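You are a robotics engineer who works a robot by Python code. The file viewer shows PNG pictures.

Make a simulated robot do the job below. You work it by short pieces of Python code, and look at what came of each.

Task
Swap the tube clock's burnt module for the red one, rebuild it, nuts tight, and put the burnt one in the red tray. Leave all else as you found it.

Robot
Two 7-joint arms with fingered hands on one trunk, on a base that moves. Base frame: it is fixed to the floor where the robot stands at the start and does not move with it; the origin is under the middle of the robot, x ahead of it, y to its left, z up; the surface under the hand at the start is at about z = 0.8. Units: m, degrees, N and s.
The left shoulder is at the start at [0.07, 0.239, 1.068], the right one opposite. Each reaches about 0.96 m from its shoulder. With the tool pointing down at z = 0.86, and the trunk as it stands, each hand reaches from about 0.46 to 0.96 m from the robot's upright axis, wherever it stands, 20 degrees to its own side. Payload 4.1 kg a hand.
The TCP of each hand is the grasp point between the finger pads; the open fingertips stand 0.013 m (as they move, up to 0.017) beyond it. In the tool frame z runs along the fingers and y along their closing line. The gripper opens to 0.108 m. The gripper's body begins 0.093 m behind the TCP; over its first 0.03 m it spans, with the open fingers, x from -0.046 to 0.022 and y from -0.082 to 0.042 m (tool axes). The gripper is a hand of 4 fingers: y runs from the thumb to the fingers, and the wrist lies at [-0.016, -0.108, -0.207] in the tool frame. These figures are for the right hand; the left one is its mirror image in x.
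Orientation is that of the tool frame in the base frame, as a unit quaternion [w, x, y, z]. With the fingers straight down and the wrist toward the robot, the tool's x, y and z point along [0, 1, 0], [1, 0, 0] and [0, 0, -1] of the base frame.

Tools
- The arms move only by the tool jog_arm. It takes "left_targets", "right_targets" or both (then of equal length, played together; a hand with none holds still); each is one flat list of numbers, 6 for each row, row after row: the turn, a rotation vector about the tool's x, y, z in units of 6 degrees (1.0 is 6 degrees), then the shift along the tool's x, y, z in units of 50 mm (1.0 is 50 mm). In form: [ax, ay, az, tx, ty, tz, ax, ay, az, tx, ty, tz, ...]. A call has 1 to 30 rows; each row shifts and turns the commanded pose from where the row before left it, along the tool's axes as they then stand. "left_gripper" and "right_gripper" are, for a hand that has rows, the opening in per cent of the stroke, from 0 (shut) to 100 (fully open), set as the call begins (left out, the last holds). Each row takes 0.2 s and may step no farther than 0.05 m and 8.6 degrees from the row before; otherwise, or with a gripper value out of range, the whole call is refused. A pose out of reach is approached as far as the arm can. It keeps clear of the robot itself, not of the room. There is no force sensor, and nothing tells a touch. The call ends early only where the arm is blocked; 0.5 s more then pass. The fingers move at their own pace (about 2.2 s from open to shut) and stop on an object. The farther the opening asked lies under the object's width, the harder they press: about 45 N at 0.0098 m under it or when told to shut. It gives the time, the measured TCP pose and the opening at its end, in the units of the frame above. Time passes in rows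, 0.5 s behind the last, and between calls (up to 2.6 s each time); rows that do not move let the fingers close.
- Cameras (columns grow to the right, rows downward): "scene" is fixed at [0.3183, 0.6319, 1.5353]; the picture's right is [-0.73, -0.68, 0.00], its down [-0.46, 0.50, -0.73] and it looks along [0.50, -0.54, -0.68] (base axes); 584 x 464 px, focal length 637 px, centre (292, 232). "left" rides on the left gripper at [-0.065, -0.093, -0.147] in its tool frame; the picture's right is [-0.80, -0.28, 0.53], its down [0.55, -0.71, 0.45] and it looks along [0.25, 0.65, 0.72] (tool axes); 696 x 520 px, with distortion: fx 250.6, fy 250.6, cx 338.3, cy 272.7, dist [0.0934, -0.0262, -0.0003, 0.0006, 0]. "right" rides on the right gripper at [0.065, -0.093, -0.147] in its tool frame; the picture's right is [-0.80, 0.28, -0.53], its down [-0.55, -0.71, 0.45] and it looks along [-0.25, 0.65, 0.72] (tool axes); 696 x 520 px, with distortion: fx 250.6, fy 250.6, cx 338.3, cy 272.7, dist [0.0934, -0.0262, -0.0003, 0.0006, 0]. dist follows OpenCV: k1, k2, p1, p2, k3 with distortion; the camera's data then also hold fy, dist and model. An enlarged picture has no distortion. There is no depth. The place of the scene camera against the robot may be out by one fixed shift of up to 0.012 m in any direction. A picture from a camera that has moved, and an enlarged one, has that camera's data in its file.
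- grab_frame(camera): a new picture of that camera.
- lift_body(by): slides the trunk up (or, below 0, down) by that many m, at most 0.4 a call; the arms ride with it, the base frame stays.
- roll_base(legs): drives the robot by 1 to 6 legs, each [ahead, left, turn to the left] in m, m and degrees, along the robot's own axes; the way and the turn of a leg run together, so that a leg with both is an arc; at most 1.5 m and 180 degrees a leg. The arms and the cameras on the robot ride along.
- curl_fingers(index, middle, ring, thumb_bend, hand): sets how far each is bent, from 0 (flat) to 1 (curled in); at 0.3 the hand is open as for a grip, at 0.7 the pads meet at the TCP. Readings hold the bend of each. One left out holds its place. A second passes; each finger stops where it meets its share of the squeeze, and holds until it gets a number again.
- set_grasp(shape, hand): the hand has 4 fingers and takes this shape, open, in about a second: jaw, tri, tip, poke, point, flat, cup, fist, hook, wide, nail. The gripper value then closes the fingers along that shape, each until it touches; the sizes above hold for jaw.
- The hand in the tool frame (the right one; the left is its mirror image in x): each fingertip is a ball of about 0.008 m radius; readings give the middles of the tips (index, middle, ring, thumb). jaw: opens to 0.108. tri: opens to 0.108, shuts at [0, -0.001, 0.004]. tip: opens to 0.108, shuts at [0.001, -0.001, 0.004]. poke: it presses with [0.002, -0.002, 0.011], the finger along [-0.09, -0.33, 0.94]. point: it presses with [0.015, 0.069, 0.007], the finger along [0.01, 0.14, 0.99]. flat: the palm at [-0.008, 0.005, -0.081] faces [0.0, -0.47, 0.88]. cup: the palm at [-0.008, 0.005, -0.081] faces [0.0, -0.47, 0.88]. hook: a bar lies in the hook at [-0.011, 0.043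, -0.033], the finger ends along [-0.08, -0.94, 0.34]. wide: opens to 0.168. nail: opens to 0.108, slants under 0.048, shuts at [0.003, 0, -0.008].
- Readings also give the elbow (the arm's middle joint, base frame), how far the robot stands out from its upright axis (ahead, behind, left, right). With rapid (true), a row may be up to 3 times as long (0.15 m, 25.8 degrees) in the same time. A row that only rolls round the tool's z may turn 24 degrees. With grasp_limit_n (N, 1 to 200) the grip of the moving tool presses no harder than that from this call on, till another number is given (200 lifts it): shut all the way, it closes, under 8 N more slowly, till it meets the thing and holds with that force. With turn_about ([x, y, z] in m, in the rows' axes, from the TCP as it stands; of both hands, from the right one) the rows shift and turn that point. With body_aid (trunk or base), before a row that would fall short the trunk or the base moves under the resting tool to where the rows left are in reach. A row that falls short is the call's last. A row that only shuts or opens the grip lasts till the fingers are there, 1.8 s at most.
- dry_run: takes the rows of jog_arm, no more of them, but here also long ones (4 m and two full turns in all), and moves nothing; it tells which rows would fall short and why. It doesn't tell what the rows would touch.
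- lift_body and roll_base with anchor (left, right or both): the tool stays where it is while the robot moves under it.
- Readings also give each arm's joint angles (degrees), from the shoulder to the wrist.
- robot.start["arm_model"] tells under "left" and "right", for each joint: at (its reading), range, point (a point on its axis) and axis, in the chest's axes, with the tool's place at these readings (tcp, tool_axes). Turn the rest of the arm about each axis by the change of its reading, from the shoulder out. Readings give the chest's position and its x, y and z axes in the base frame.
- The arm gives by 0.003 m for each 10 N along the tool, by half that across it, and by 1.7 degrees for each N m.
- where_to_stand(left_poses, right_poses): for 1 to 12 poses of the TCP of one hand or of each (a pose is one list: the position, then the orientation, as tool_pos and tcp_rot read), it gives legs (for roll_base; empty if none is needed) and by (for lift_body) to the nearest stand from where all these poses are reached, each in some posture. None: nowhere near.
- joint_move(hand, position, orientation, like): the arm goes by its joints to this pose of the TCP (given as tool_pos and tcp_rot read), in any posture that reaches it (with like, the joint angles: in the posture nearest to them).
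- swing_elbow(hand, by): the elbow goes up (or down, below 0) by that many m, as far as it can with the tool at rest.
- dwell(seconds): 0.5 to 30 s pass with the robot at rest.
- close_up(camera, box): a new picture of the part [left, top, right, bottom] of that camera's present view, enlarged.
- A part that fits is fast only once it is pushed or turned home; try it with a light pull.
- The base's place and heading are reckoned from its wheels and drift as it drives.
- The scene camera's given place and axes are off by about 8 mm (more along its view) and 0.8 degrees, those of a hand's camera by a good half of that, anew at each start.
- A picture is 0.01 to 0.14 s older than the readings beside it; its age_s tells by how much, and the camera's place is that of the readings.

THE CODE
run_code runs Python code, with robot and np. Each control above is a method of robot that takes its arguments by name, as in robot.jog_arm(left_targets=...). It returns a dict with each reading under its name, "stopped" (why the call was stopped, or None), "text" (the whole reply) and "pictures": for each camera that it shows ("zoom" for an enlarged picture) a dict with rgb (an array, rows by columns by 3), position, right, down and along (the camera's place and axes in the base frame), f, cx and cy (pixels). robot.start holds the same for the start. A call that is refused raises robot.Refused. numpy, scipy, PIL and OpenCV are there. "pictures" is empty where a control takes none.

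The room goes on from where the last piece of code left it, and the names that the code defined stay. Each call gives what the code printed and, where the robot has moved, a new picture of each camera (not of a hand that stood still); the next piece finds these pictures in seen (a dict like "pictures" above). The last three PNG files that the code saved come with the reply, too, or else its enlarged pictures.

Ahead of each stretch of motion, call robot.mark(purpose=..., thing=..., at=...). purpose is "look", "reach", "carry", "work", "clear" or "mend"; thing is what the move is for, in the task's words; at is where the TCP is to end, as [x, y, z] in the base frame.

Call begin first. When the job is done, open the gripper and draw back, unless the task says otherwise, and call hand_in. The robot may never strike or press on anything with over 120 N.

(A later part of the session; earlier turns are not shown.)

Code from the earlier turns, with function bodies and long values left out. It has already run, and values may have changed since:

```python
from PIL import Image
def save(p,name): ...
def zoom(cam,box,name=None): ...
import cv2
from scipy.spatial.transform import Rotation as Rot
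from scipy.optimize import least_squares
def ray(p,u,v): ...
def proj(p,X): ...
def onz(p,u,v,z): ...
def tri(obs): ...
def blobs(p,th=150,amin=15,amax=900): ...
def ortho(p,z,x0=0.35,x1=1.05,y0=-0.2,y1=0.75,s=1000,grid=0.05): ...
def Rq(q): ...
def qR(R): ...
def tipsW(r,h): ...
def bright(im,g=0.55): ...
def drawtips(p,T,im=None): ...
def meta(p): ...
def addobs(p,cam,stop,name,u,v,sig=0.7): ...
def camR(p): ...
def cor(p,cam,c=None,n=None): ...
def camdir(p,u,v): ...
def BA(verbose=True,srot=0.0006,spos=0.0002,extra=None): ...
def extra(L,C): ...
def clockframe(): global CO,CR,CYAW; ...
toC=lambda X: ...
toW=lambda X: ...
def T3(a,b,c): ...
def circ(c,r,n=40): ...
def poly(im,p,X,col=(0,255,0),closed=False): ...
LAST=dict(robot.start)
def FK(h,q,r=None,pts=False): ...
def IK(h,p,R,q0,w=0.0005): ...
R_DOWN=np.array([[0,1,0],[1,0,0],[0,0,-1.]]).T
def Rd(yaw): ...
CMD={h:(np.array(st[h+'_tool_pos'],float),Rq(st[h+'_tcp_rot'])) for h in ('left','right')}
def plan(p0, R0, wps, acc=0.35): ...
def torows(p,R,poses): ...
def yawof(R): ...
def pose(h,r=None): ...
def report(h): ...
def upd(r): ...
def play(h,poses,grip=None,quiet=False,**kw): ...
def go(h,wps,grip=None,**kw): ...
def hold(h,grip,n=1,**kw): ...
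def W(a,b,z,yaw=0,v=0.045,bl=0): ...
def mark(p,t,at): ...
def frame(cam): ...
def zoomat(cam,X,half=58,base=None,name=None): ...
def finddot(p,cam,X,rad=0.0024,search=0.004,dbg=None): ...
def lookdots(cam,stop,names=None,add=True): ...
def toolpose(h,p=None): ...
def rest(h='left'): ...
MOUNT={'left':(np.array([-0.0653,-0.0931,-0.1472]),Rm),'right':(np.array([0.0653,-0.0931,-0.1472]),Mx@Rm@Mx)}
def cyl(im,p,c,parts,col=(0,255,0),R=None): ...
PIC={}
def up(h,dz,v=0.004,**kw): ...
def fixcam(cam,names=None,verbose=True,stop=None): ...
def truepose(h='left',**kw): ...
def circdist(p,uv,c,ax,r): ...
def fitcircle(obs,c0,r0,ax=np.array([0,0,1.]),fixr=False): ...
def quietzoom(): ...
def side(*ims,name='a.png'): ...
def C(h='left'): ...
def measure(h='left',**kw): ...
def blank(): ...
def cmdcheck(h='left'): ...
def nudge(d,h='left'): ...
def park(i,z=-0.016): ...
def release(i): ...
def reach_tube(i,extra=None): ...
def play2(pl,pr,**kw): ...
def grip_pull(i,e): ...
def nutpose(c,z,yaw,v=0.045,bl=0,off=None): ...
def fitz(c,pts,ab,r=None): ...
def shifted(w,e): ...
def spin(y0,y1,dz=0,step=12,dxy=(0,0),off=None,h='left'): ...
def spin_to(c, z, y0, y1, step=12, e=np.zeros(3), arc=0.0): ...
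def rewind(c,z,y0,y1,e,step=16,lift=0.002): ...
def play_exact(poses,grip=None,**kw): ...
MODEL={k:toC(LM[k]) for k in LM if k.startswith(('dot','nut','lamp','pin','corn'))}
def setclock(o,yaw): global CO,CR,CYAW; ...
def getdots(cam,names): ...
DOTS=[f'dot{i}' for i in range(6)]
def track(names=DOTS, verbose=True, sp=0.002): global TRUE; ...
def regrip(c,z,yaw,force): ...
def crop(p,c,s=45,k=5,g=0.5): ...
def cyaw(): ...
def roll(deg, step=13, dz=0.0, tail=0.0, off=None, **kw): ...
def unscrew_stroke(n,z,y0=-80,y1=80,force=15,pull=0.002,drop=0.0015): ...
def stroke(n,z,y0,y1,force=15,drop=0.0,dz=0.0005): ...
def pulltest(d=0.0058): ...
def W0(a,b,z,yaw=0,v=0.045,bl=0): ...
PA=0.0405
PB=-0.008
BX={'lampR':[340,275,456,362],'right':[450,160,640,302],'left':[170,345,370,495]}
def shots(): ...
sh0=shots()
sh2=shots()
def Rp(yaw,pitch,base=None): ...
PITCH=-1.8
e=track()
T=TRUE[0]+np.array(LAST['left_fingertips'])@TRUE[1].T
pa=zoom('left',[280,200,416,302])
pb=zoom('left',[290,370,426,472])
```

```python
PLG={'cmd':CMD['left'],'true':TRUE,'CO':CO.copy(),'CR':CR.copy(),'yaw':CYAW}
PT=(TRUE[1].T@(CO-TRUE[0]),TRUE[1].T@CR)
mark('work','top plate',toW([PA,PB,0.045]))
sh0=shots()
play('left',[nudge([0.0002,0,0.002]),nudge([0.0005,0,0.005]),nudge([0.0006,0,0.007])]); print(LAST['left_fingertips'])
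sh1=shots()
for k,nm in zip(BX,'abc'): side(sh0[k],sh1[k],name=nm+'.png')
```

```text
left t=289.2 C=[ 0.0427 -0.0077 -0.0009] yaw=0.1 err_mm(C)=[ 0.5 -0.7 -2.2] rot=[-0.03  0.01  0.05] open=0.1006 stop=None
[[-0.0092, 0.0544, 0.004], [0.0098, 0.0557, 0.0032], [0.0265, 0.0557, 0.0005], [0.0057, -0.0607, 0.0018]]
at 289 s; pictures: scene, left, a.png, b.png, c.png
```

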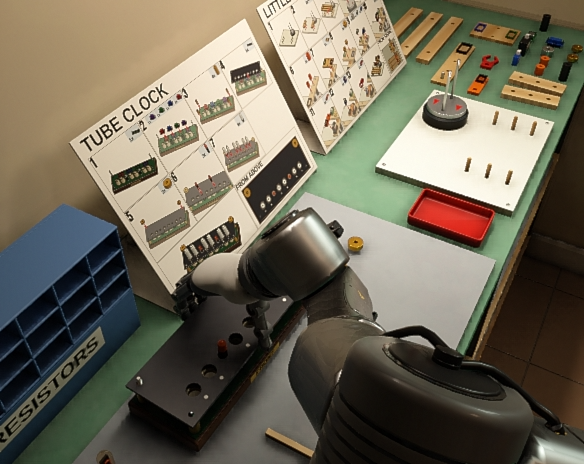

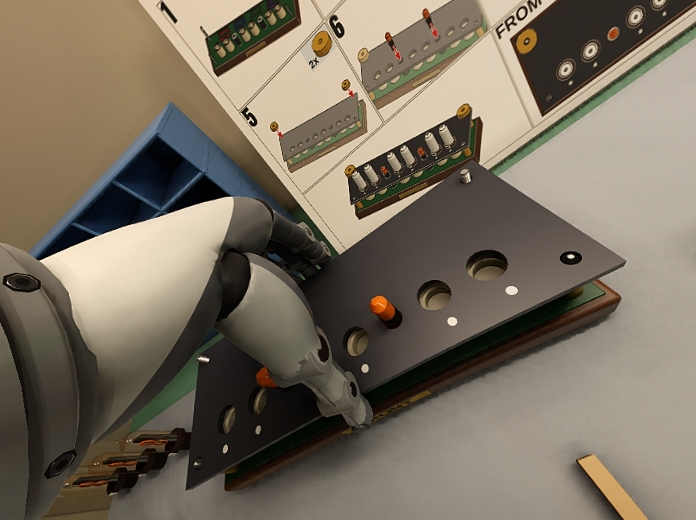

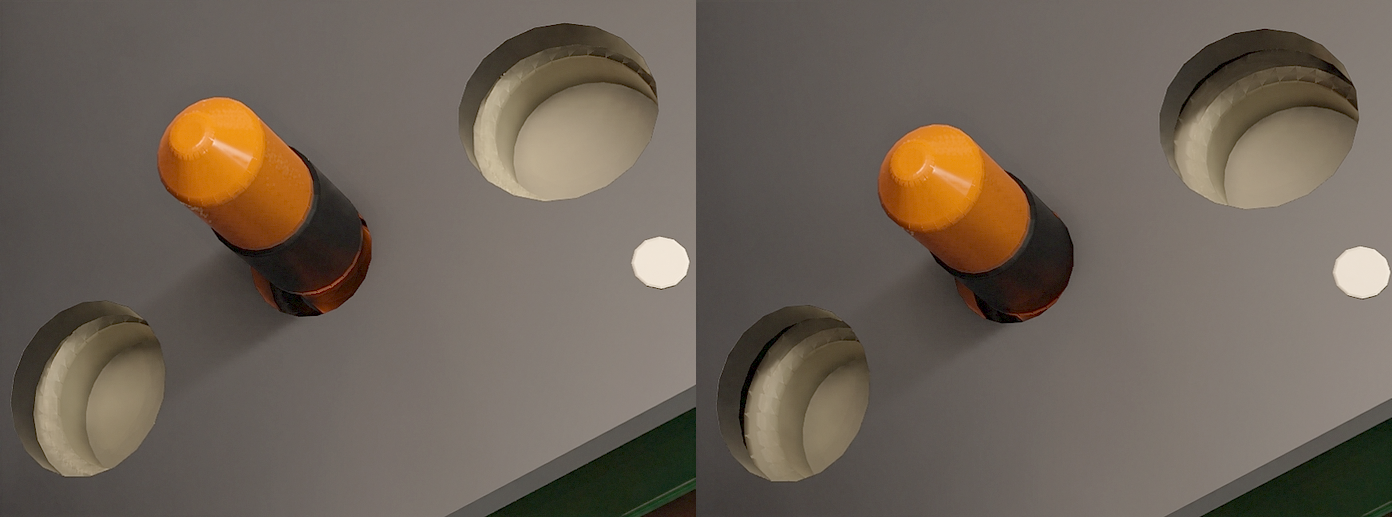

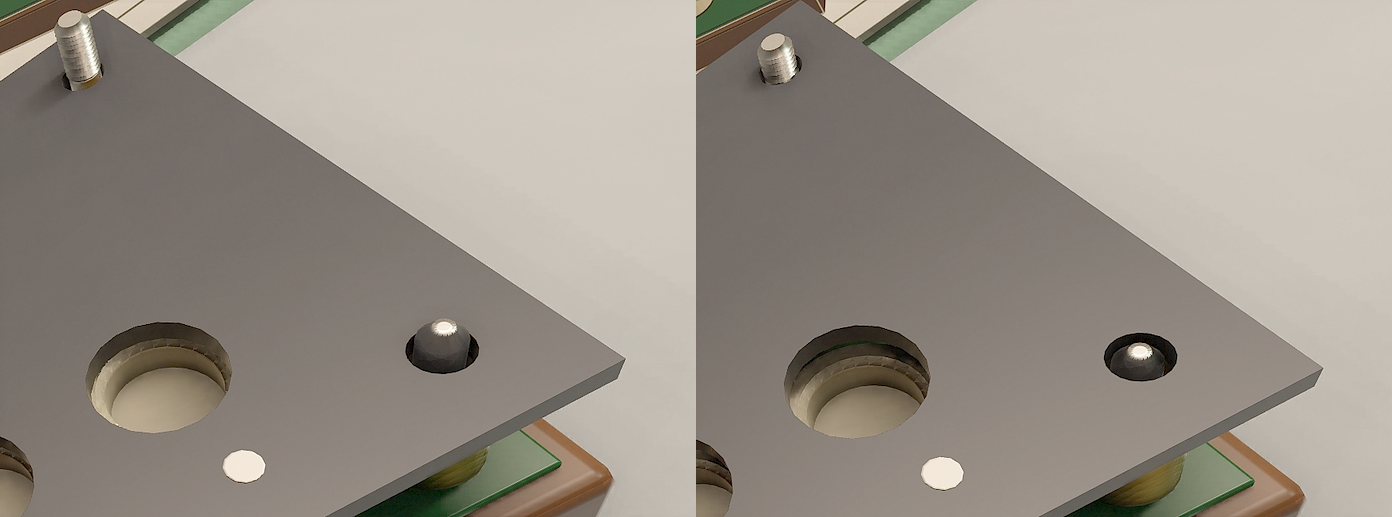

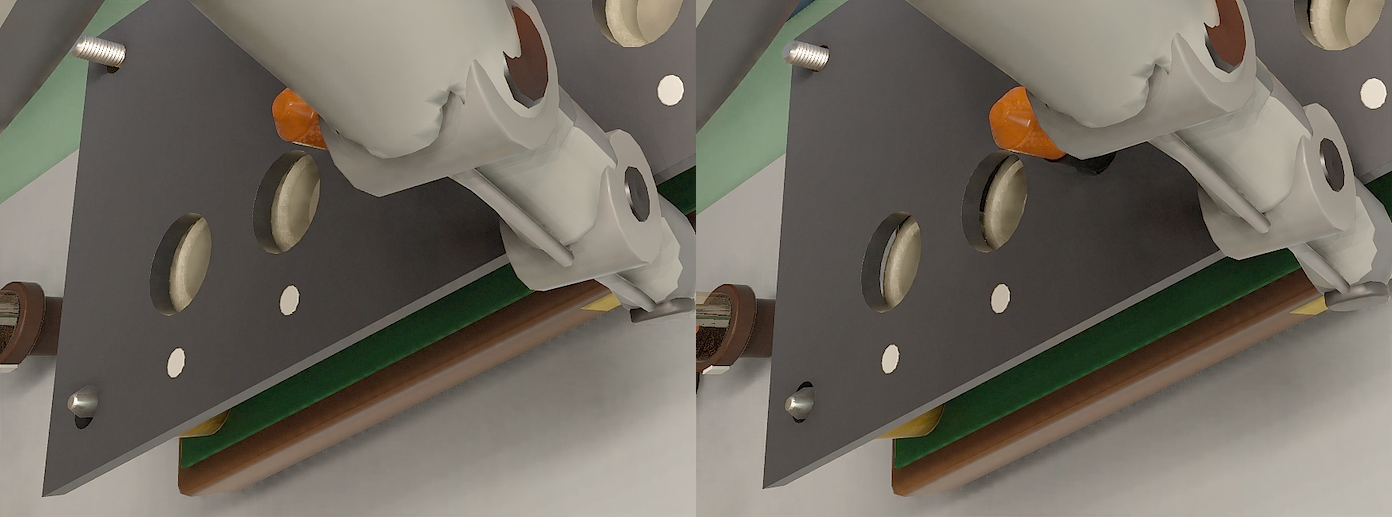

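```python
PM={k:MODEL[k].copy() for k in DOTS}
PC={'FR':np.array([-0.0110,-0.1453,-0.0006]),'FL':np.array([-0.0110,0.1453,-0.0006]),'BR':np.array([0.0918,-0.1453,-0.0006]),'BL':np.array([0.0918,0.1453,-0.0006])}
def toolcam(p,h='left'):
    # the picture's camera, in the tool frame
    m,Rm_=MOUNT[h]; q=dict(p); q['position']=m.copy(); q['right'],q['down'],q['along']=Rm_.T; return cor(q,h)
def subcorner(p,uv,win=7):
    g=cv2.cvtColor(np.asarray(p['rgb']).astype(np.uint8),cv2.COLOR_RGB2GRAY); c=np.array([[uv]],np.float32)
    cv2.cornerSubPix(g,c,(win,win),(-1,-1),(3,30,0.01)); return c[0,0]
def edgeobs(p,tc,P0,P1,n=14,half=14,inward=None):
    # points on a silhouette edge of the plate's top, nearest strong step across the projected line
    g=cv2.GaussianBlur(np.asarray(p['rgb']).astype(np.float32),(0,0),1.0); out=[]; H,Wd=g.shape[:2]
    for t in np.linspace(0.03,0.97,n):
        X=P0+(P1-P0)*t; uv=proj(tc,X); d=proj(tc,X+(P1-P0)*1e-3)-uv; d/=np.linalg.norm(d); nn=np.array([-d[1],d[0]])
        s=np.arange(-half,half+0.01,0.5); pts=uv+np.outer(s,nn)
        if pts.min()<2 or pts[:,0].max()>Wd-3 or pts[:,1].max()>H-3: continue
        v=cv2.remap(g,pts[:,0].astype(np.float32)[None],pts[:,1].astype(np.float32)[None],cv2.INTER_LINEAR)[0]
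        gr=np.linalg.norm(v[2:]-v[:-2],axis=1); k=gr.argmax()
        if gr[k]>8 and 1<k<len(gr)-2: w=gr[k-2:k+3]; out.append(pts[k-1:k+4].T@w/w.sum())
    return out
def platefit(show=None):
    global PT
    base=frame('left'); tb=toolcam(base); t0,R0=PT; ob=[]
    for n in DOTS:
        X=t0+R0@PM[n]; uv=proj(tb,X)
        if not(10<uv[0]<686 and 10<uv[1]<510): continue
        u=np.clip(uv[0],58,638); v=np.clip(uv[1],44,476); p=zoom('left',[u-58,v-43.3,u+58,v+43.3]); tp,tR=toolpose('left',base)
        b=finddot(p,'left',tp+tR@X,search=0.005)
        if b is not None: ob.append((toolcam(p),n,b[0]))
    pz=zoom('left',[335,130,545,287]); tz=toolcam(pz); t,R=t0,R0
    for it in range(2):
        ed=[(PC['BR']+[0,0.11,0],PC['BR']),(PC['BR'],PC['BR']+[-0.04,0,0])]
        eo=[(A,B,uv) for A,B in ed for uv in edgeobs(pz,tz,t+R@A,t+R@B,half=22 if it==0 else 8)]
        def f(x):
            RR=Rot.from_rotvec(x[3:]).as_matrix()@R0; tt=t0+x[:3]; rs=[]
            for tc,n,uv in ob:
                o,d=ray(tc,*uv); rs.append(np.cross(tt+RR@PM[n]-o,d)/0.00008)
            for A,B,uv in eo:
                o,d=ray(tz,*uv); nn=np.cross(RR@(B-A),d); rs.append([(tt+RR@A-o)@nn/np.linalg.norm(nn)/0.0003])
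            return np.concatenate(rs+[x[:3]/0.01,x[3:]/0.1])
        s=least_squares(f,np.zeros(6),x_scale=0.001,loss='cauchy',f_scale=2); t=t0+s.x[:3]; R=Rot.from_rotvec(s.x[3:]).as_matrix()@R0
    PT=(t,R); cp,cR=CMD['left']; rel=np.degrees(Rot.from_matrix(CR.T@cR@R).as_rotvec())
    print(f"plate in hand: dots {len(ob)} edge {len(eo)} res {np.median(np.abs(s.fun)):.2f}/{np.abs(s.fun).max():.1f} t={(t*1e3).round(1)} | at CMD: origin {(toC(cp+cR@t)*1e3).round(1)} rot(a,b,z)={rel.round(2)}")
    if show:
        im=bright(pz['rgb']).copy(); poly(im,tz,t+np.array([PC[k] for k in ('BL','BR','FR')])@R.T)
        for A,B,uv in eo: cv2.circle(im,(int(uv[0]),int(uv[1])),2,(255,0,0),-1)
        Image.fromarray(im).save(show)
    return t,R
PT0=(PT[0].copy(),PT[1].copy()); print('at grip',(PT0[0]*1e3).round(1),np.degrees(Rot.from_matrix(CR.T@PLG['cmd'][1]@PT0[1]).as_rotvec()).round(2))
platefit('a.png'); side(zoomat('right',toW([0.04,0,0]),half=60),name='b.png')
```

```text
at grip [  7.9 -43.1  -5.2] [ 0.06 -0.03  0.05]
plate in hand: dots 5 edge 28 res 0.07/2.8 t=[  8.  -43.1  -2.3] | at CMD: origin [-0.9  0.9  2.2] rot(a,b,z)=[-0.78 -2.96 -0.24]
at 289 s; pictures: a.png, b.png
```

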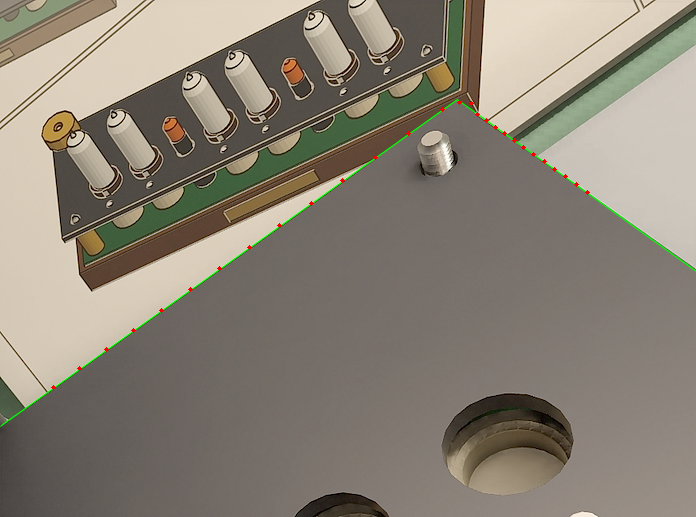

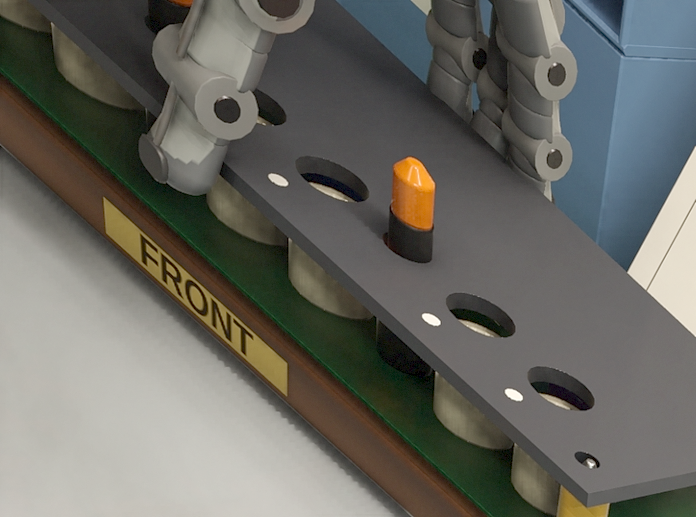

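```python
sh2=shots()
d=np.abs(np.asarray(sh2['right']['rgb']).astype(int)-np.asarray(sh1['right']['rgb']).astype(int)).max(2); print(d.mean(),(d>40).sum())
pb2=zoom('left',[290,370,426,472]); pa2=zoom('left',[280,200,416,302]); side(pb,pb2,name='a.png'); side(pa,pa2,name='c.png')
def onx(p,uv,x):
    tc=toolcam(p); o,d=ray(tc,*uv); return o+d*(x-o[0])/d[0]
for nm,p,uv,tip in (('thumb plate',pb,(1023-696,151),(0.0066,-0.0612,0.0018)),('thumb tube',PIC['t0up'],(280,322),(0,-0.013,0.003)),('thumb 40',PIC['t0rel'],(998-696,447),(0.003,-0.029,0.0025)),
                    ('index plate',pa,(235,243),(-0.009,0.056,0.0042)),('index tube',PIC['t0up'],(268,47),(-0.0095,0.011,0.0045))):
    X=onx(p,uv,tip[0]-0.0105); dy,dz=tip[1]-X[1],tip[2]-X[2]; print(nm,X,'len',np.hypot(dy,dz).round(4),'slant to +y',np.degrees(np.arctan2(dy,dz)).round(1))
```

```text
6.462652015384958 0
thumb plate [-0.0039 -0.0601 -0.0211] len 0.0229 slant to +y -2.7
thumb tube [-0.0105 -0.0257 -0.0205] len 0.0268 slant to +y 28.4
thumb 40 [-0.0075 -0.0399 -0.0193] len 0.0244 slant to +y 26.6
index plate [-0.0195  0.0452 -0.0217] len 0.0281 slant to +y 22.7
index tube [-0.02    0.0158 -0.0145] len 0.0196 slant to +y -14.1
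at 289 s; pictures: a.png, c.png
```

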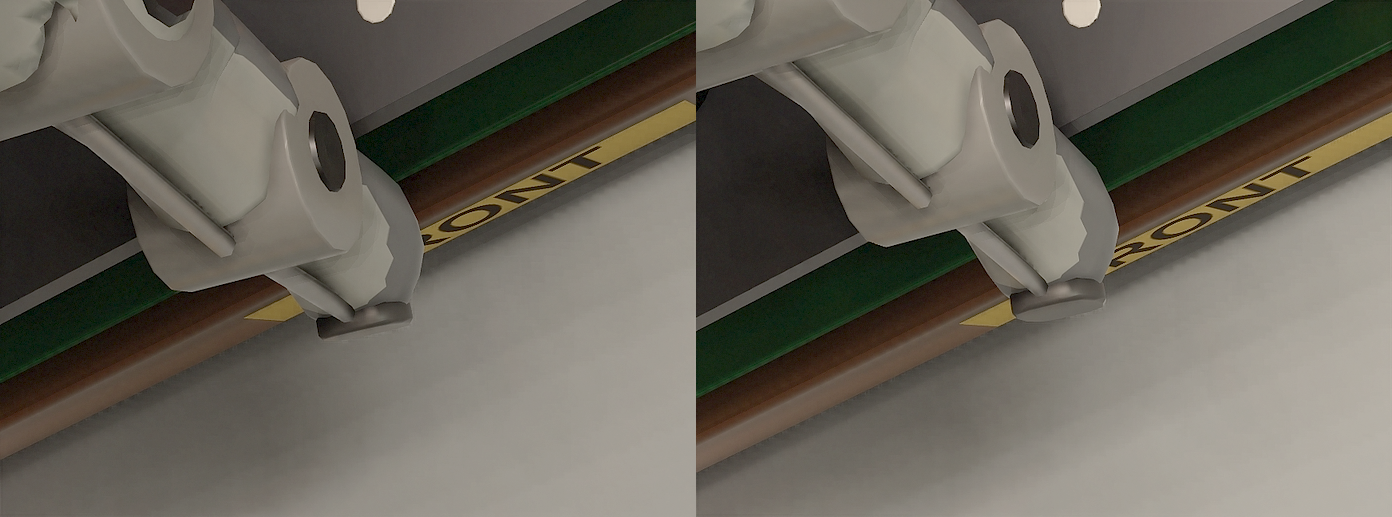

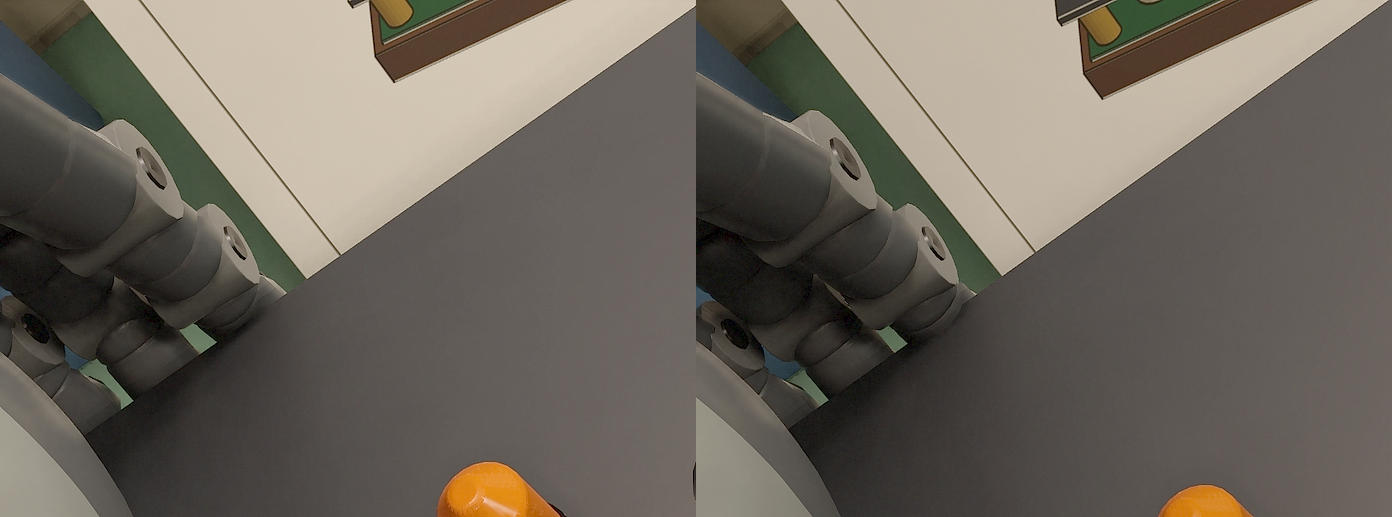

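```python
play('left',[nudge([0,0,0.002]),nudge([0,0,0.005]),nudge([0,0,0.008])],grasp_limit_n=16); print(LAST['left_fingertips'])
platefit(); rest()
sh3=shots(); side(sh2['lampR'],sh3['lampR'],name='a.png'); side(sh3['right'],sh3['left'],name='b.png')
side(zoomat('right',toW([0.04,0,0.005]),half=60),zoom('left',[290,370,426,472]),name='c.png')
```

```text
left t=290.3 C=[ 0.0456 -0.008   0.0133] yaw=0.1 err_mm(C)=[ 3.4 -1.   4. ] rot=[-0.05  0.58  0.05] open=0.0948 stop=None
[[-0.0084, 0.0498, 0.0051], [0.0104, 0.0509, 0.0036], [0.0272, 0.0513, 0.0011], [0.0052, -0.0449, 0.0052]]
plate in hand: dots 0 edge 0 res 0.00/0.0 t=[  8.  -43.1  -2.3] | at CMD: origin [-0.9  0.9 10.2] rot(a,b,z)=[-0.78 -2.96 -0.24]
rest C=[ 0.0438 -0.008   0.0154] err_mm=[ 1.63 -1.01  6.09] rot=[-0.05  0.57  0.03]
at 291 s; pictures: scene, left, a.png, b.png, c.png
```

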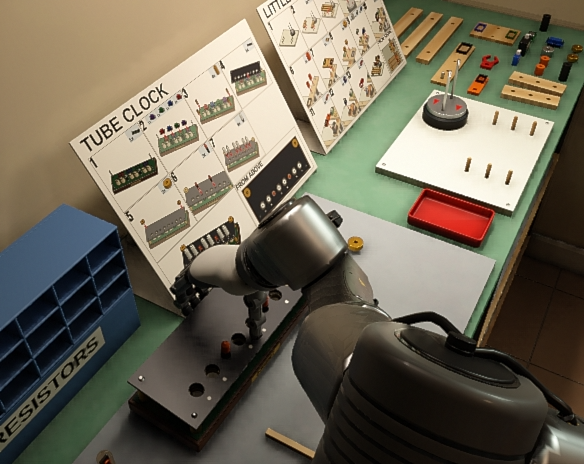

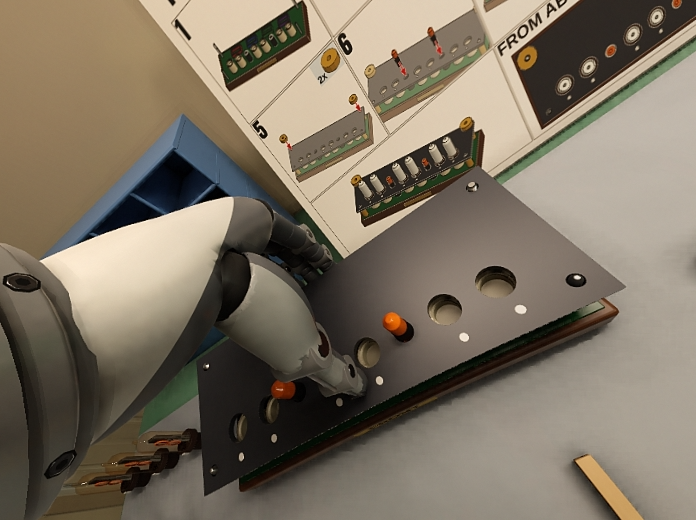

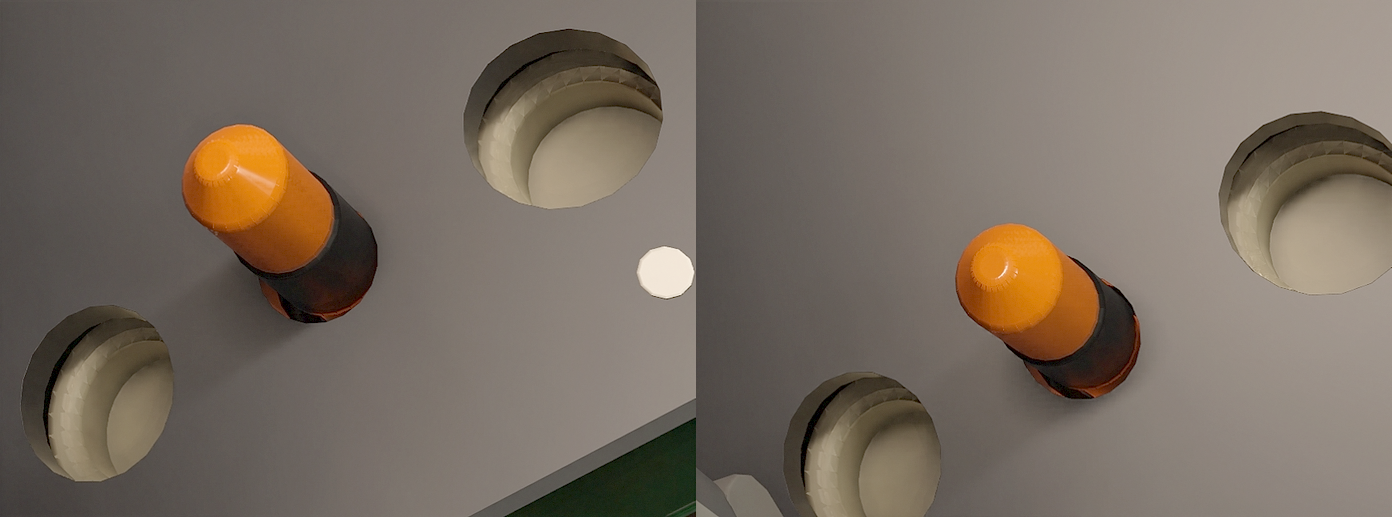

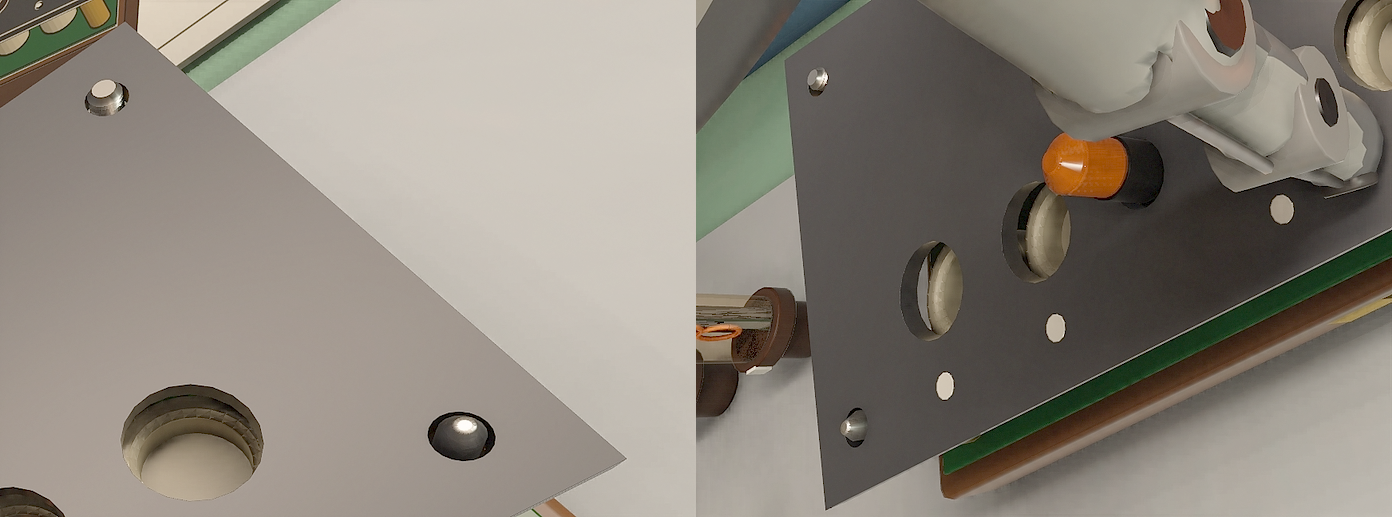

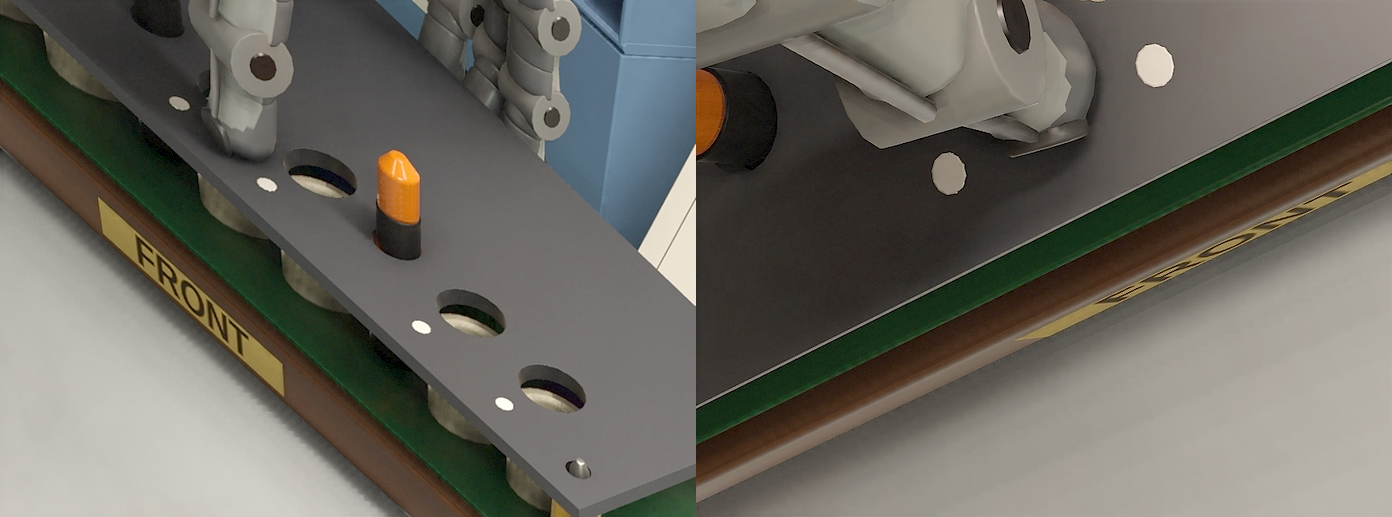

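```python
pr=zoomat('right',toW([0.04,0,0.02]),half=52); pl1=zoom('left',[270,190,386,277]); pl2=zoom('left',[280,320,396,407]); ps=zoomat('scene',toW([0.045,0,0.02]),half=62)
side(pr,name='a.png'); side(pl1,pl2,name='b.png'); side(ps,name='c.png')
```

```text
at 291 s; pictures: a.png, b.png, c.png
```

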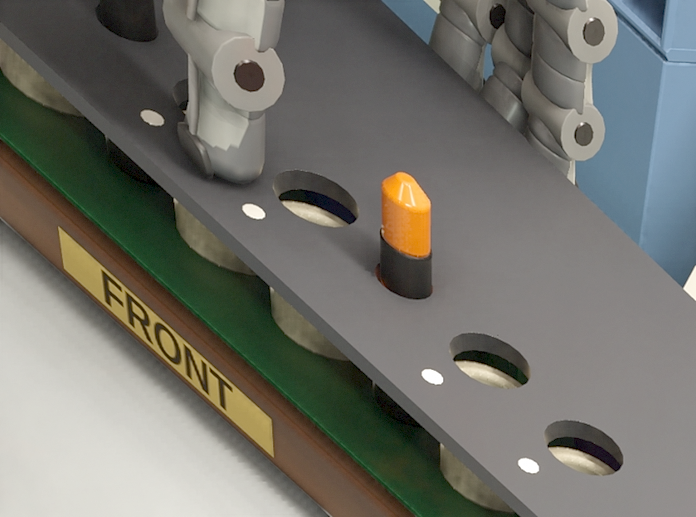

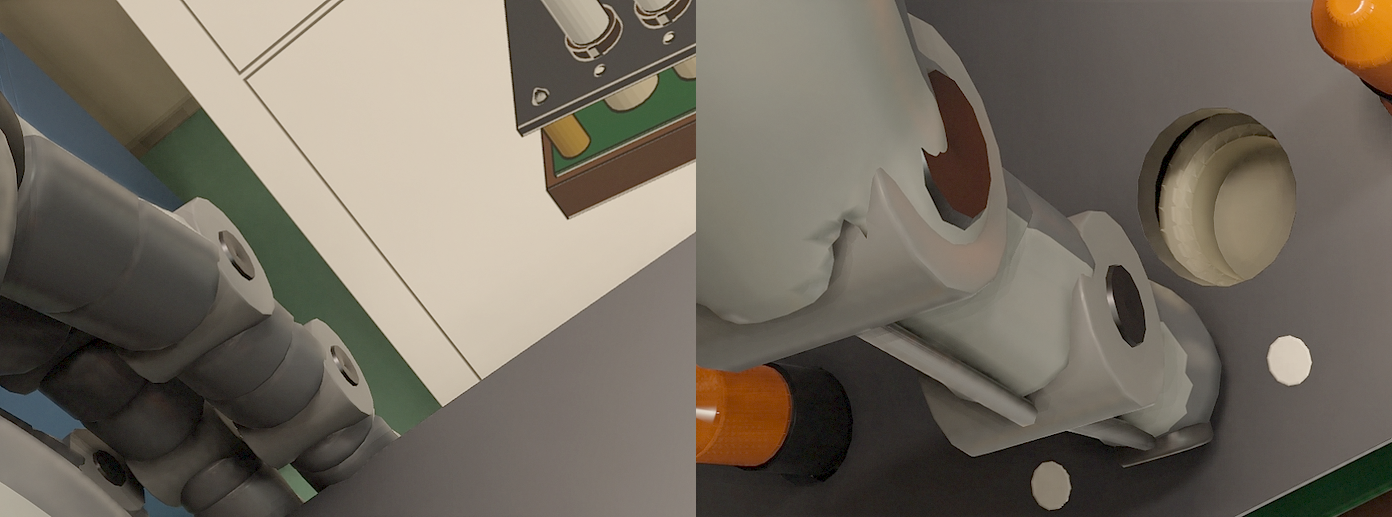

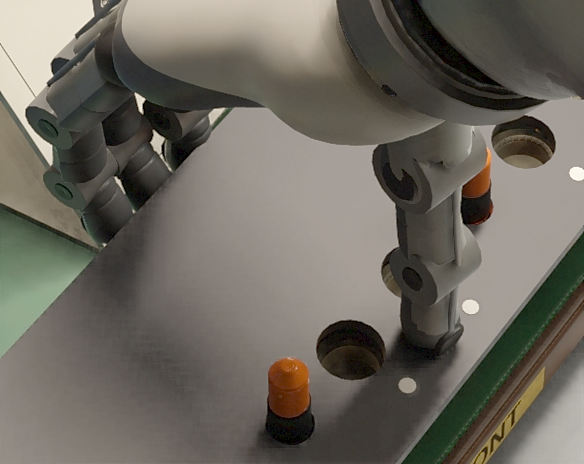

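```python
tp,tR=toolpose('left',pl1); cl1,cl2=cor(pl1,'left'),cor(pl2,'left')
# align the right camera on a dot both cameras see
o,d=ray(cl2,1289-696,360); Xd=o+d*(CO[2]+0.0005-o[2])/d[2]; cr_=cor(pr,'right'); o,d=ray(cr_,254,211); off=(Xd-o)-((Xd-o)@d)*d; print(off); cr_['position']=cr_['position']+off
for nm,c,a,b in (('index PIP',cl1,(237,254),(594,32)),('index DIP',cl1,(345,365),(584,134)),('thumb DIP',cl2,(1127-696,306),(249,75))):
    X,e_=tri([(c,*a),(cr_,*b)]); print(nm,(X-tp)@tR,e_)
print(LAST['left_fingertips'],LAST['left_bend'])
for xo in (0.0085,0.0105,0.0125):
  print('xo',xo)
  for nm,p,uv,tip in (('thumb plate',pb,(1023-696,151),(0.0066,-0.0612,0.0018)),('thumb plate loaded',pb2,(1022-696,110),(0.006,-0.0607,0.0018)),('thumb tube',PIC['t0up'],(280,322),(0,-0.013,0.003)),('thumb 40',PIC['t0rel'],(998-696,447),(0.003,-0.029,0.0025)),
                    ('index plate',pa,(235,243),(-0.009,0.056,0.0042)),('index now',pl1,(345,365),(-0.009,0.050,0.0048)),('index tube',PIC['t0up'],(268,47),(-0.0095,0.011,0.0045))):
    X=onx(p,uv,tip[0]-xo); dy,dz=tip[1]-X[1],tip[2]-X[2]; print('  ',nm,X,'len',np.hypot(dy,dz).round(4),'slant to +y',np.degrees(np.arctan2(dy,dz)).round(1))
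```

```text
[0.0002 0.0002 0.0005]
index PIP [-0.0181  0.05   -0.0384] [0.0003 0.0003]
index DIP [-0.0162  0.0519 -0.011 ] [0.0003 0.0003]
thumb DIP [-0.0055 -0.0462 -0.0165] [0. 0.]
[[-0.0084, 0.0498, 0.0051], [0.0104, 0.0509, 0.0036], [0.0272, 0.0513, 0.0011], [0.0052, -0.0449, 0.0052]] [0.38, 0.38, 0.38, 0.33]
xo 0.0085
   thumb plate [-0.0019 -0.0589 -0.0169] len 0.0189 slant to +y -7.1
   thumb plate loaded [-0.0025 -0.0547 -0.0154] len 0.0182 slant to +y -19.2
   thumb tube [-0.0085 -0.0231 -0.0159] len 0.0214 slant to +y 28.1
   thumb 40 [-0.0055 -0.0379 -0.0148] len 0.0195 slant to +y 27.3
   index plate [-0.0175  0.0514 -0.0162] len 0.0209 slant to +y 12.7
   index now [-0.0175  0.0483 -0.0147] len 0.0196 slant to +y 5.1
   index tube [-0.018   0.0208 -0.0086] len 0.0163 slant to +y -36.8
xo 0.0105
   thumb plate [-0.0039 -0.0601 -0.0211] len 0.0229 slant to +y -2.7
   thumb plate loaded [-0.0045 -0.0561 -0.0196] len 0.0219 slant to +y -12.1
   thumb tube [-0.0105 -0.0257 -0.0205] len 0.0268 slant to +y 28.4
   thumb 40 [-0.0075 -0.0399 -0.0193] len 0.0244 slant to +y 26.6
   index plate [-0.0195  0.0452 -0.0217] len 0.0281 slant to +y 22.7
   index now [-0.0195  0.0421 -0.0203] len 0.0263 slant to +y 17.4
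   index tube [-0.02    0.0158 -0.0145] len 0.0196 slant to +y -14.1
xo 0.0125
   thumb plate [-0.0059 -0.0613 -0.0253] len 0.0271 slant to +y 0.3
   thumb plate loaded [-0.0065 -0.0575 -0.0239] len 0.0259 slant to +y -7.2
   thumb tube [-0.0125 -0.0283 -0.0252] len 0.0321 slant to +y 28.5
   thumb 40 [-0.0095 -0.0419 -0.0238] len 0.0293 slant to +y 26.2
   index plate [-0.0215  0.0389 -0.0273] len 0.0358 slant to +y 28.5
   index now [-0.0215  0.036  -0.0259] len 0.0338 slant to +y 24.4
   index tube [-0.022   0.0108 -0.0205] len 0.025 slant to +y 0.6
at 291 s; pictures: none, as the robot has not moved
```

```python
mark('mend','top plate',toW([0.033,PB,-0.0055]))
hold('left',80); print(LAST['left_fingertips'])
e=track()
go('left',[(toW([0.033-0.0005,-0.008+0.0008,-0.0057-0.002]),Rp(0.1,0),0.006)])
e=track(); T=TRUE[0]+np.array(LAST['left_fingertips'])@TRUE[1].T; print(toC(T))
sh0=shots(); side(sh0['right'],sh0['left'],name='a.png'); side(zoomat('right',toW([0.04,0,0]),half=60),name='b.png')
```

```text
left t=291.8 C=[ 0.0434 -0.0077  0.0103] yaw=0.1 err_mm(C)=[ 1.2 -0.6  1. ] rot=[-0.03  0.01  0.05] open=0.1335 stop=None
[[-0.0088, 0.075, -0.0043], [0.01, 0.075, -0.0037], [0.0273, 0.0763, -0.0081], [0.009, -0.0737, -0.0044]]
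track L5 S5 res=1.0 clock shift=[ 3.3 -0. ] yaw=-1.94 | true C=[ 0.0436 -0.0075  0.0113] yaw=0.12 err=[ 1.4 -0.9  2. ] cam n=[-0.1 -0.  -0. ]
left t=292.9 C=[ 0.0325 -0.008  -0.0069] yaw=0.2 err_mm(C)=[-0.  -0.8  0.8] rot=[ 0.23 -0.11  0.08] open=0.1334 stop=None
track L5 S4 res=0.6 clock shift=[ 3.3 -0.1] yaw=-1.88 | true C=[ 0.0336 -0.0084 -0.0062] yaw=0.13 err=[ 1.  -1.2  1.5] cam n=[ 1.  -1.2 -0.4]
[[ 0.1086 -0.0171 -0.0019]
 [ 0.1085  0.0017 -0.0024]
 [ 0.1098  0.019   0.0021]
 [-0.0402  0.0004 -0.0018]]
at 293 s; pictures: scene, left, a.png, b.png
```

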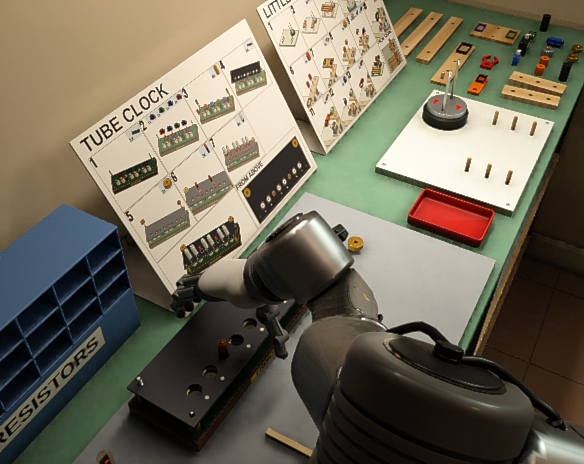

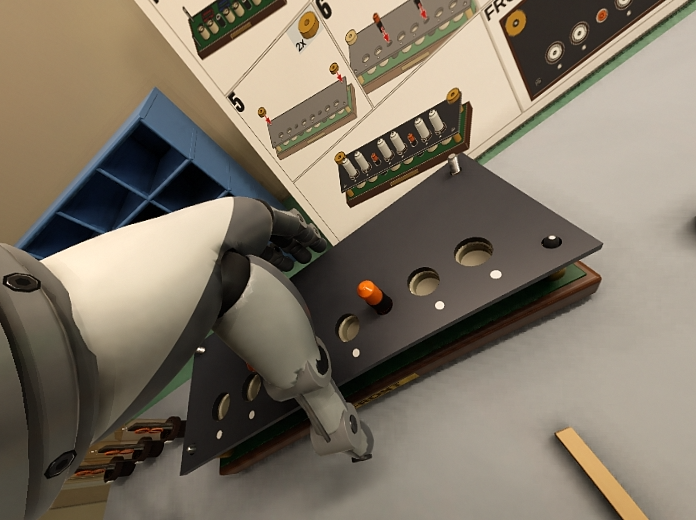

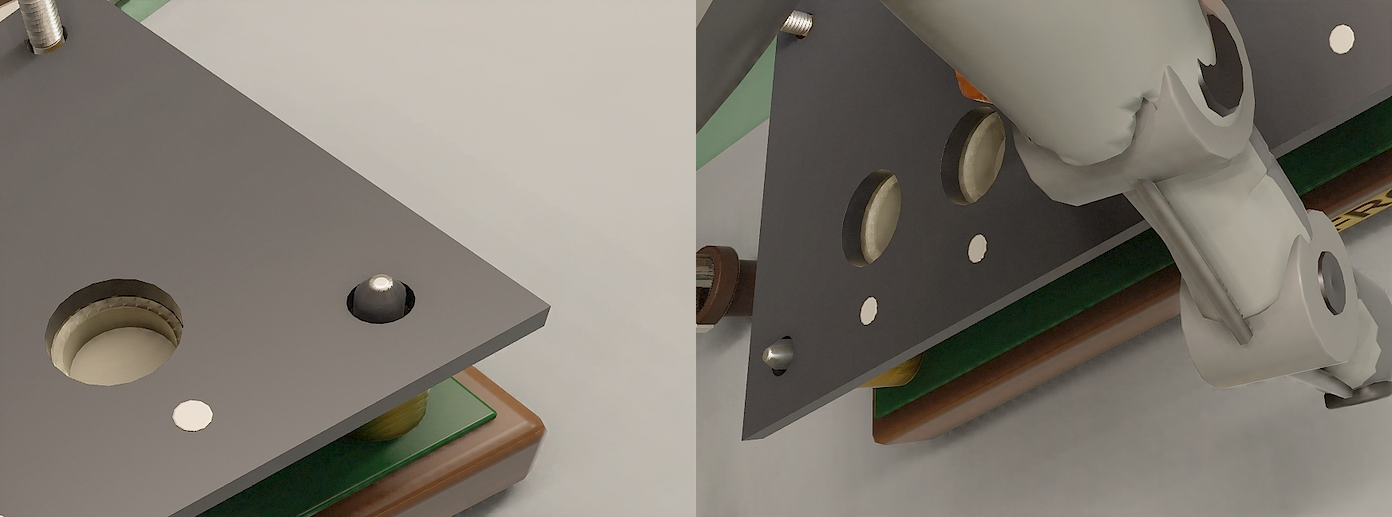

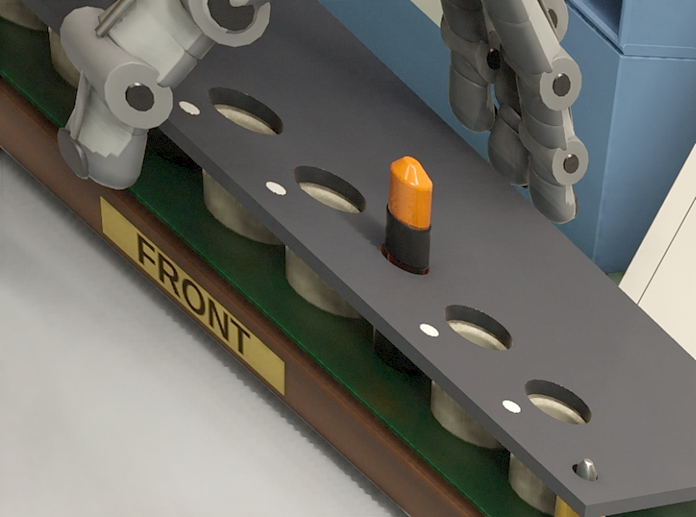

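```python
hold('left',0,grasp_limit_n=12); print(LAST['left_fingertips'],LAST['left_bend'])
t1=zoom('left',[290,345,426,447])
r=upd(robot.dwell(seconds=0.8)); print(LAST['left_fingertips'],LAST['left_bend'])
t2=zoom('left',[290,345,426,447]); e=track()
T=TRUE[0]+np.array(LAST['left_fingertips'])@TRUE[1].T; print(toC(T))
PT=(TRUE[1].T@(CO-TRUE[0]),TRUE[1].T@CR); platefit()
side(t1,t2); side(zoomat('right',toW([0.04,0,0]),half=60),name='b.png')
```

```text
left t=296.6 C=[ 0.0324 -0.008  -0.0069] yaw=0.1 err_mm(C)=[-0.1 -0.8  0.8] rot=[ 0.23 -0.11  0.08] open=0.1033 stop=None
[[-0.0092, 0.0666, 0.0005], [0.0093, 0.0639, 0.0036], [0.0279, 0.065, -0.0012], [0.0054, -0.0519, 0.0036]] [0.29, 0.29, 0.28, 0.37]
[[-0.0095, 0.0648, 0.0011], [0.0093, 0.0639, 0.0036], [0.0279, 0.065, -0.0012], [0.0054, -0.0519, 0.0036]] [0.29, 0.29, 0.28, 0.44]
track L5 S3 res=0.7 clock shift=[ 2.9 -0.1] yaw=-1.82 | true C=[ 0.034  -0.0085 -0.0059] yaw=0.03 err=[ 1.  -1.3  1.8] cam n=[ 1.1 -1.2 -0.4]
[[ 0.0988 -0.018  -0.007 ]
 [ 0.0979  0.0008 -0.0094]
 [ 0.099   0.0194 -0.0045]
 [-0.0179 -0.0031 -0.0095]]
plate in hand: dots 5 edge 28 res 0.08/3.7 t=[  8.6 -34.   -5.9] | at CMD: origin [-1.   1.4 -1.8] rot(a,b,z)=[-0.26 -0.78 -0.04]
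at 297 s; pictures: scene, left, a.png, b.png
```

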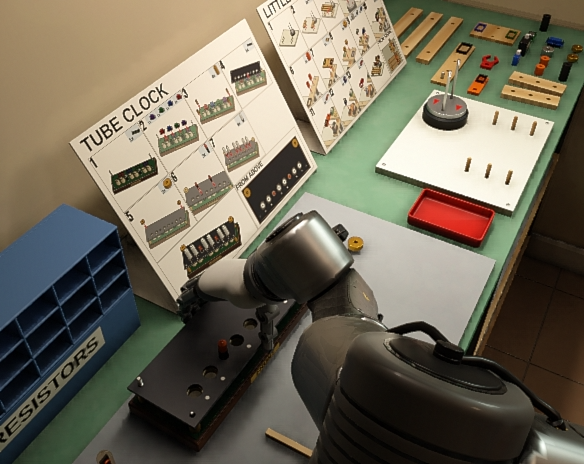

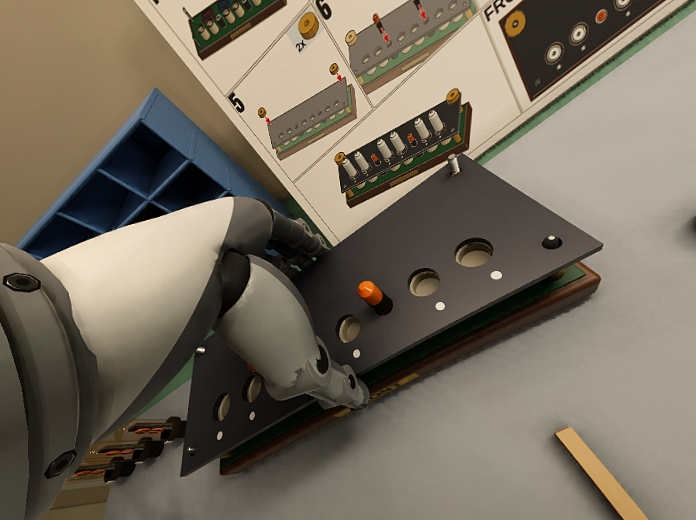

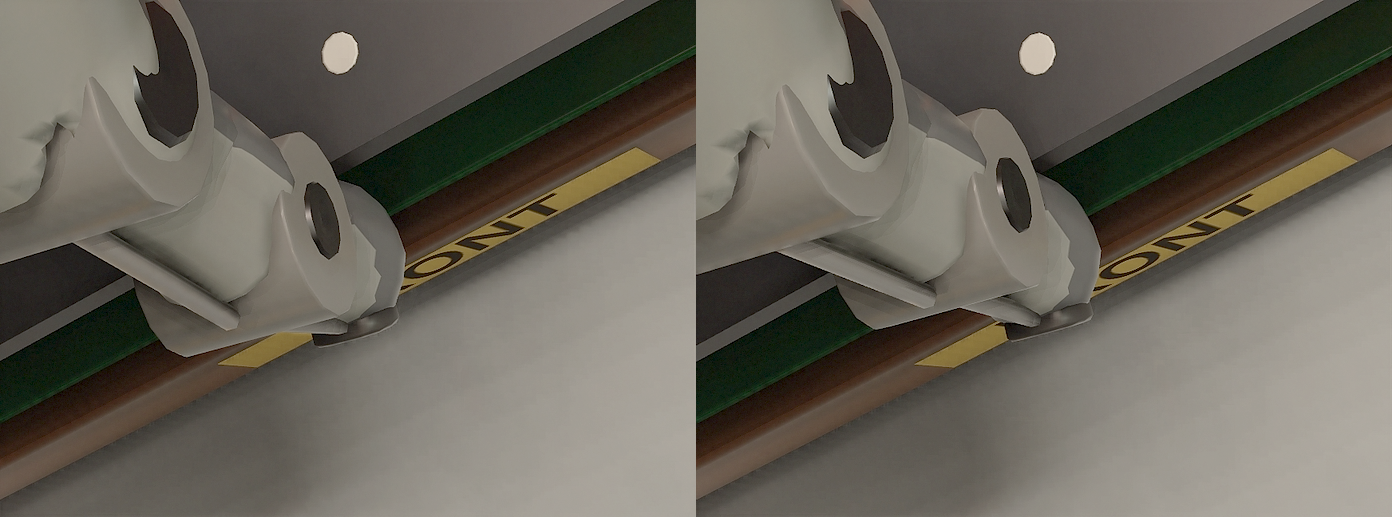

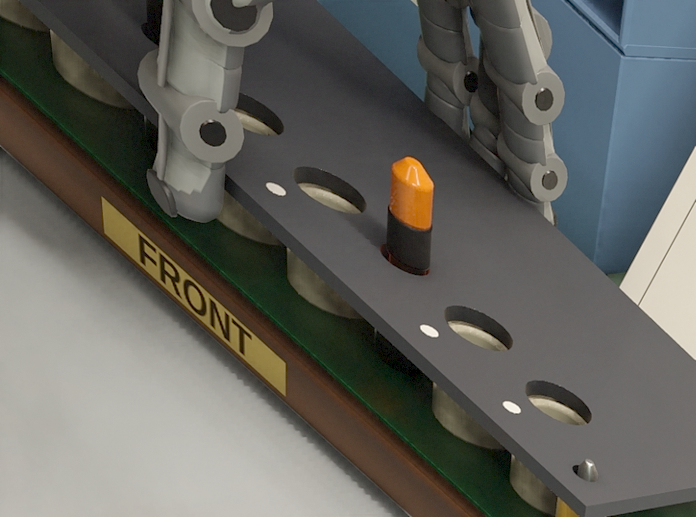

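```python
for k in PC:
    PC[k][2]=-0.0002
    if k[0]=='B': PC[k][0]=0.0925
platefit(); PTG=(PT[0].copy(),PT[1].copy())
PLG={'cmd':CMD['left'],'true':TRUE,'CO':CO.copy(),'CR':CR.copy(),'yaw':CYAW}
mark('work','top plate',toW([0.033,PB,0.04]))
sh0=shots()
play('left',[nudge([0.0002,0,0.002]),nudge([0.0004,0,0.005]),nudge([0.0005,0,0.008]),nudge([0.0005,0,0.010])]); print(LAST['left_fingertips'],LAST['left_bend'])
platefit(); rest()
sh3=shots(); side(sh0['lampR'],sh3['lampR'],name='a.png'); side(sh3['right'],sh3['left'],name='b.png')
side(zoomat('right',toW([0.04,0,0.005]),half=60),zoom('left',[290,345,426,447]),name='c.png')
```

```text
plate in hand: dots 5 edge 28 res 0.12/3.2 t=[  8.6 -34.1  -6. ] | at CMD: origin [-1.1  1.4 -1.7] rot(a,b,z)=[-0.32 -0.09 -0.08]
left t=298.7 C=[ 0.0339 -0.008   0.0025] yaw=-0.1 err_mm(C)=[ 0.4 -0.8  0.2] rot=[ 0.41  0.04 -0.08] open=0.1026 stop=None
[[-0.0095, 0.0648, 0.0011], [0.0085, 0.0641, 0.0028], [0.0279, 0.065, -0.0012], [0.0054, -0.0519, 0.0036]] [0.29, 0.29, 0.29, 0.45]
plate in hand: dots 5 edge 28 res 0.12/3.8 t=[  8.  -34.   -5.6] | at CMD: origin [-0.5  0.8  7.9] rot(a,b,z)=[ 2.46 -0.21 -0.  ]
rest C=[ 0.0352 -0.0078  0.0037] err_mm=[ 1.74 -0.54  1.43] rot=[ 0.32 -0.1  -0.05]
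at 299 s; pictures: scene, left, a.png, b.png, c.png
```

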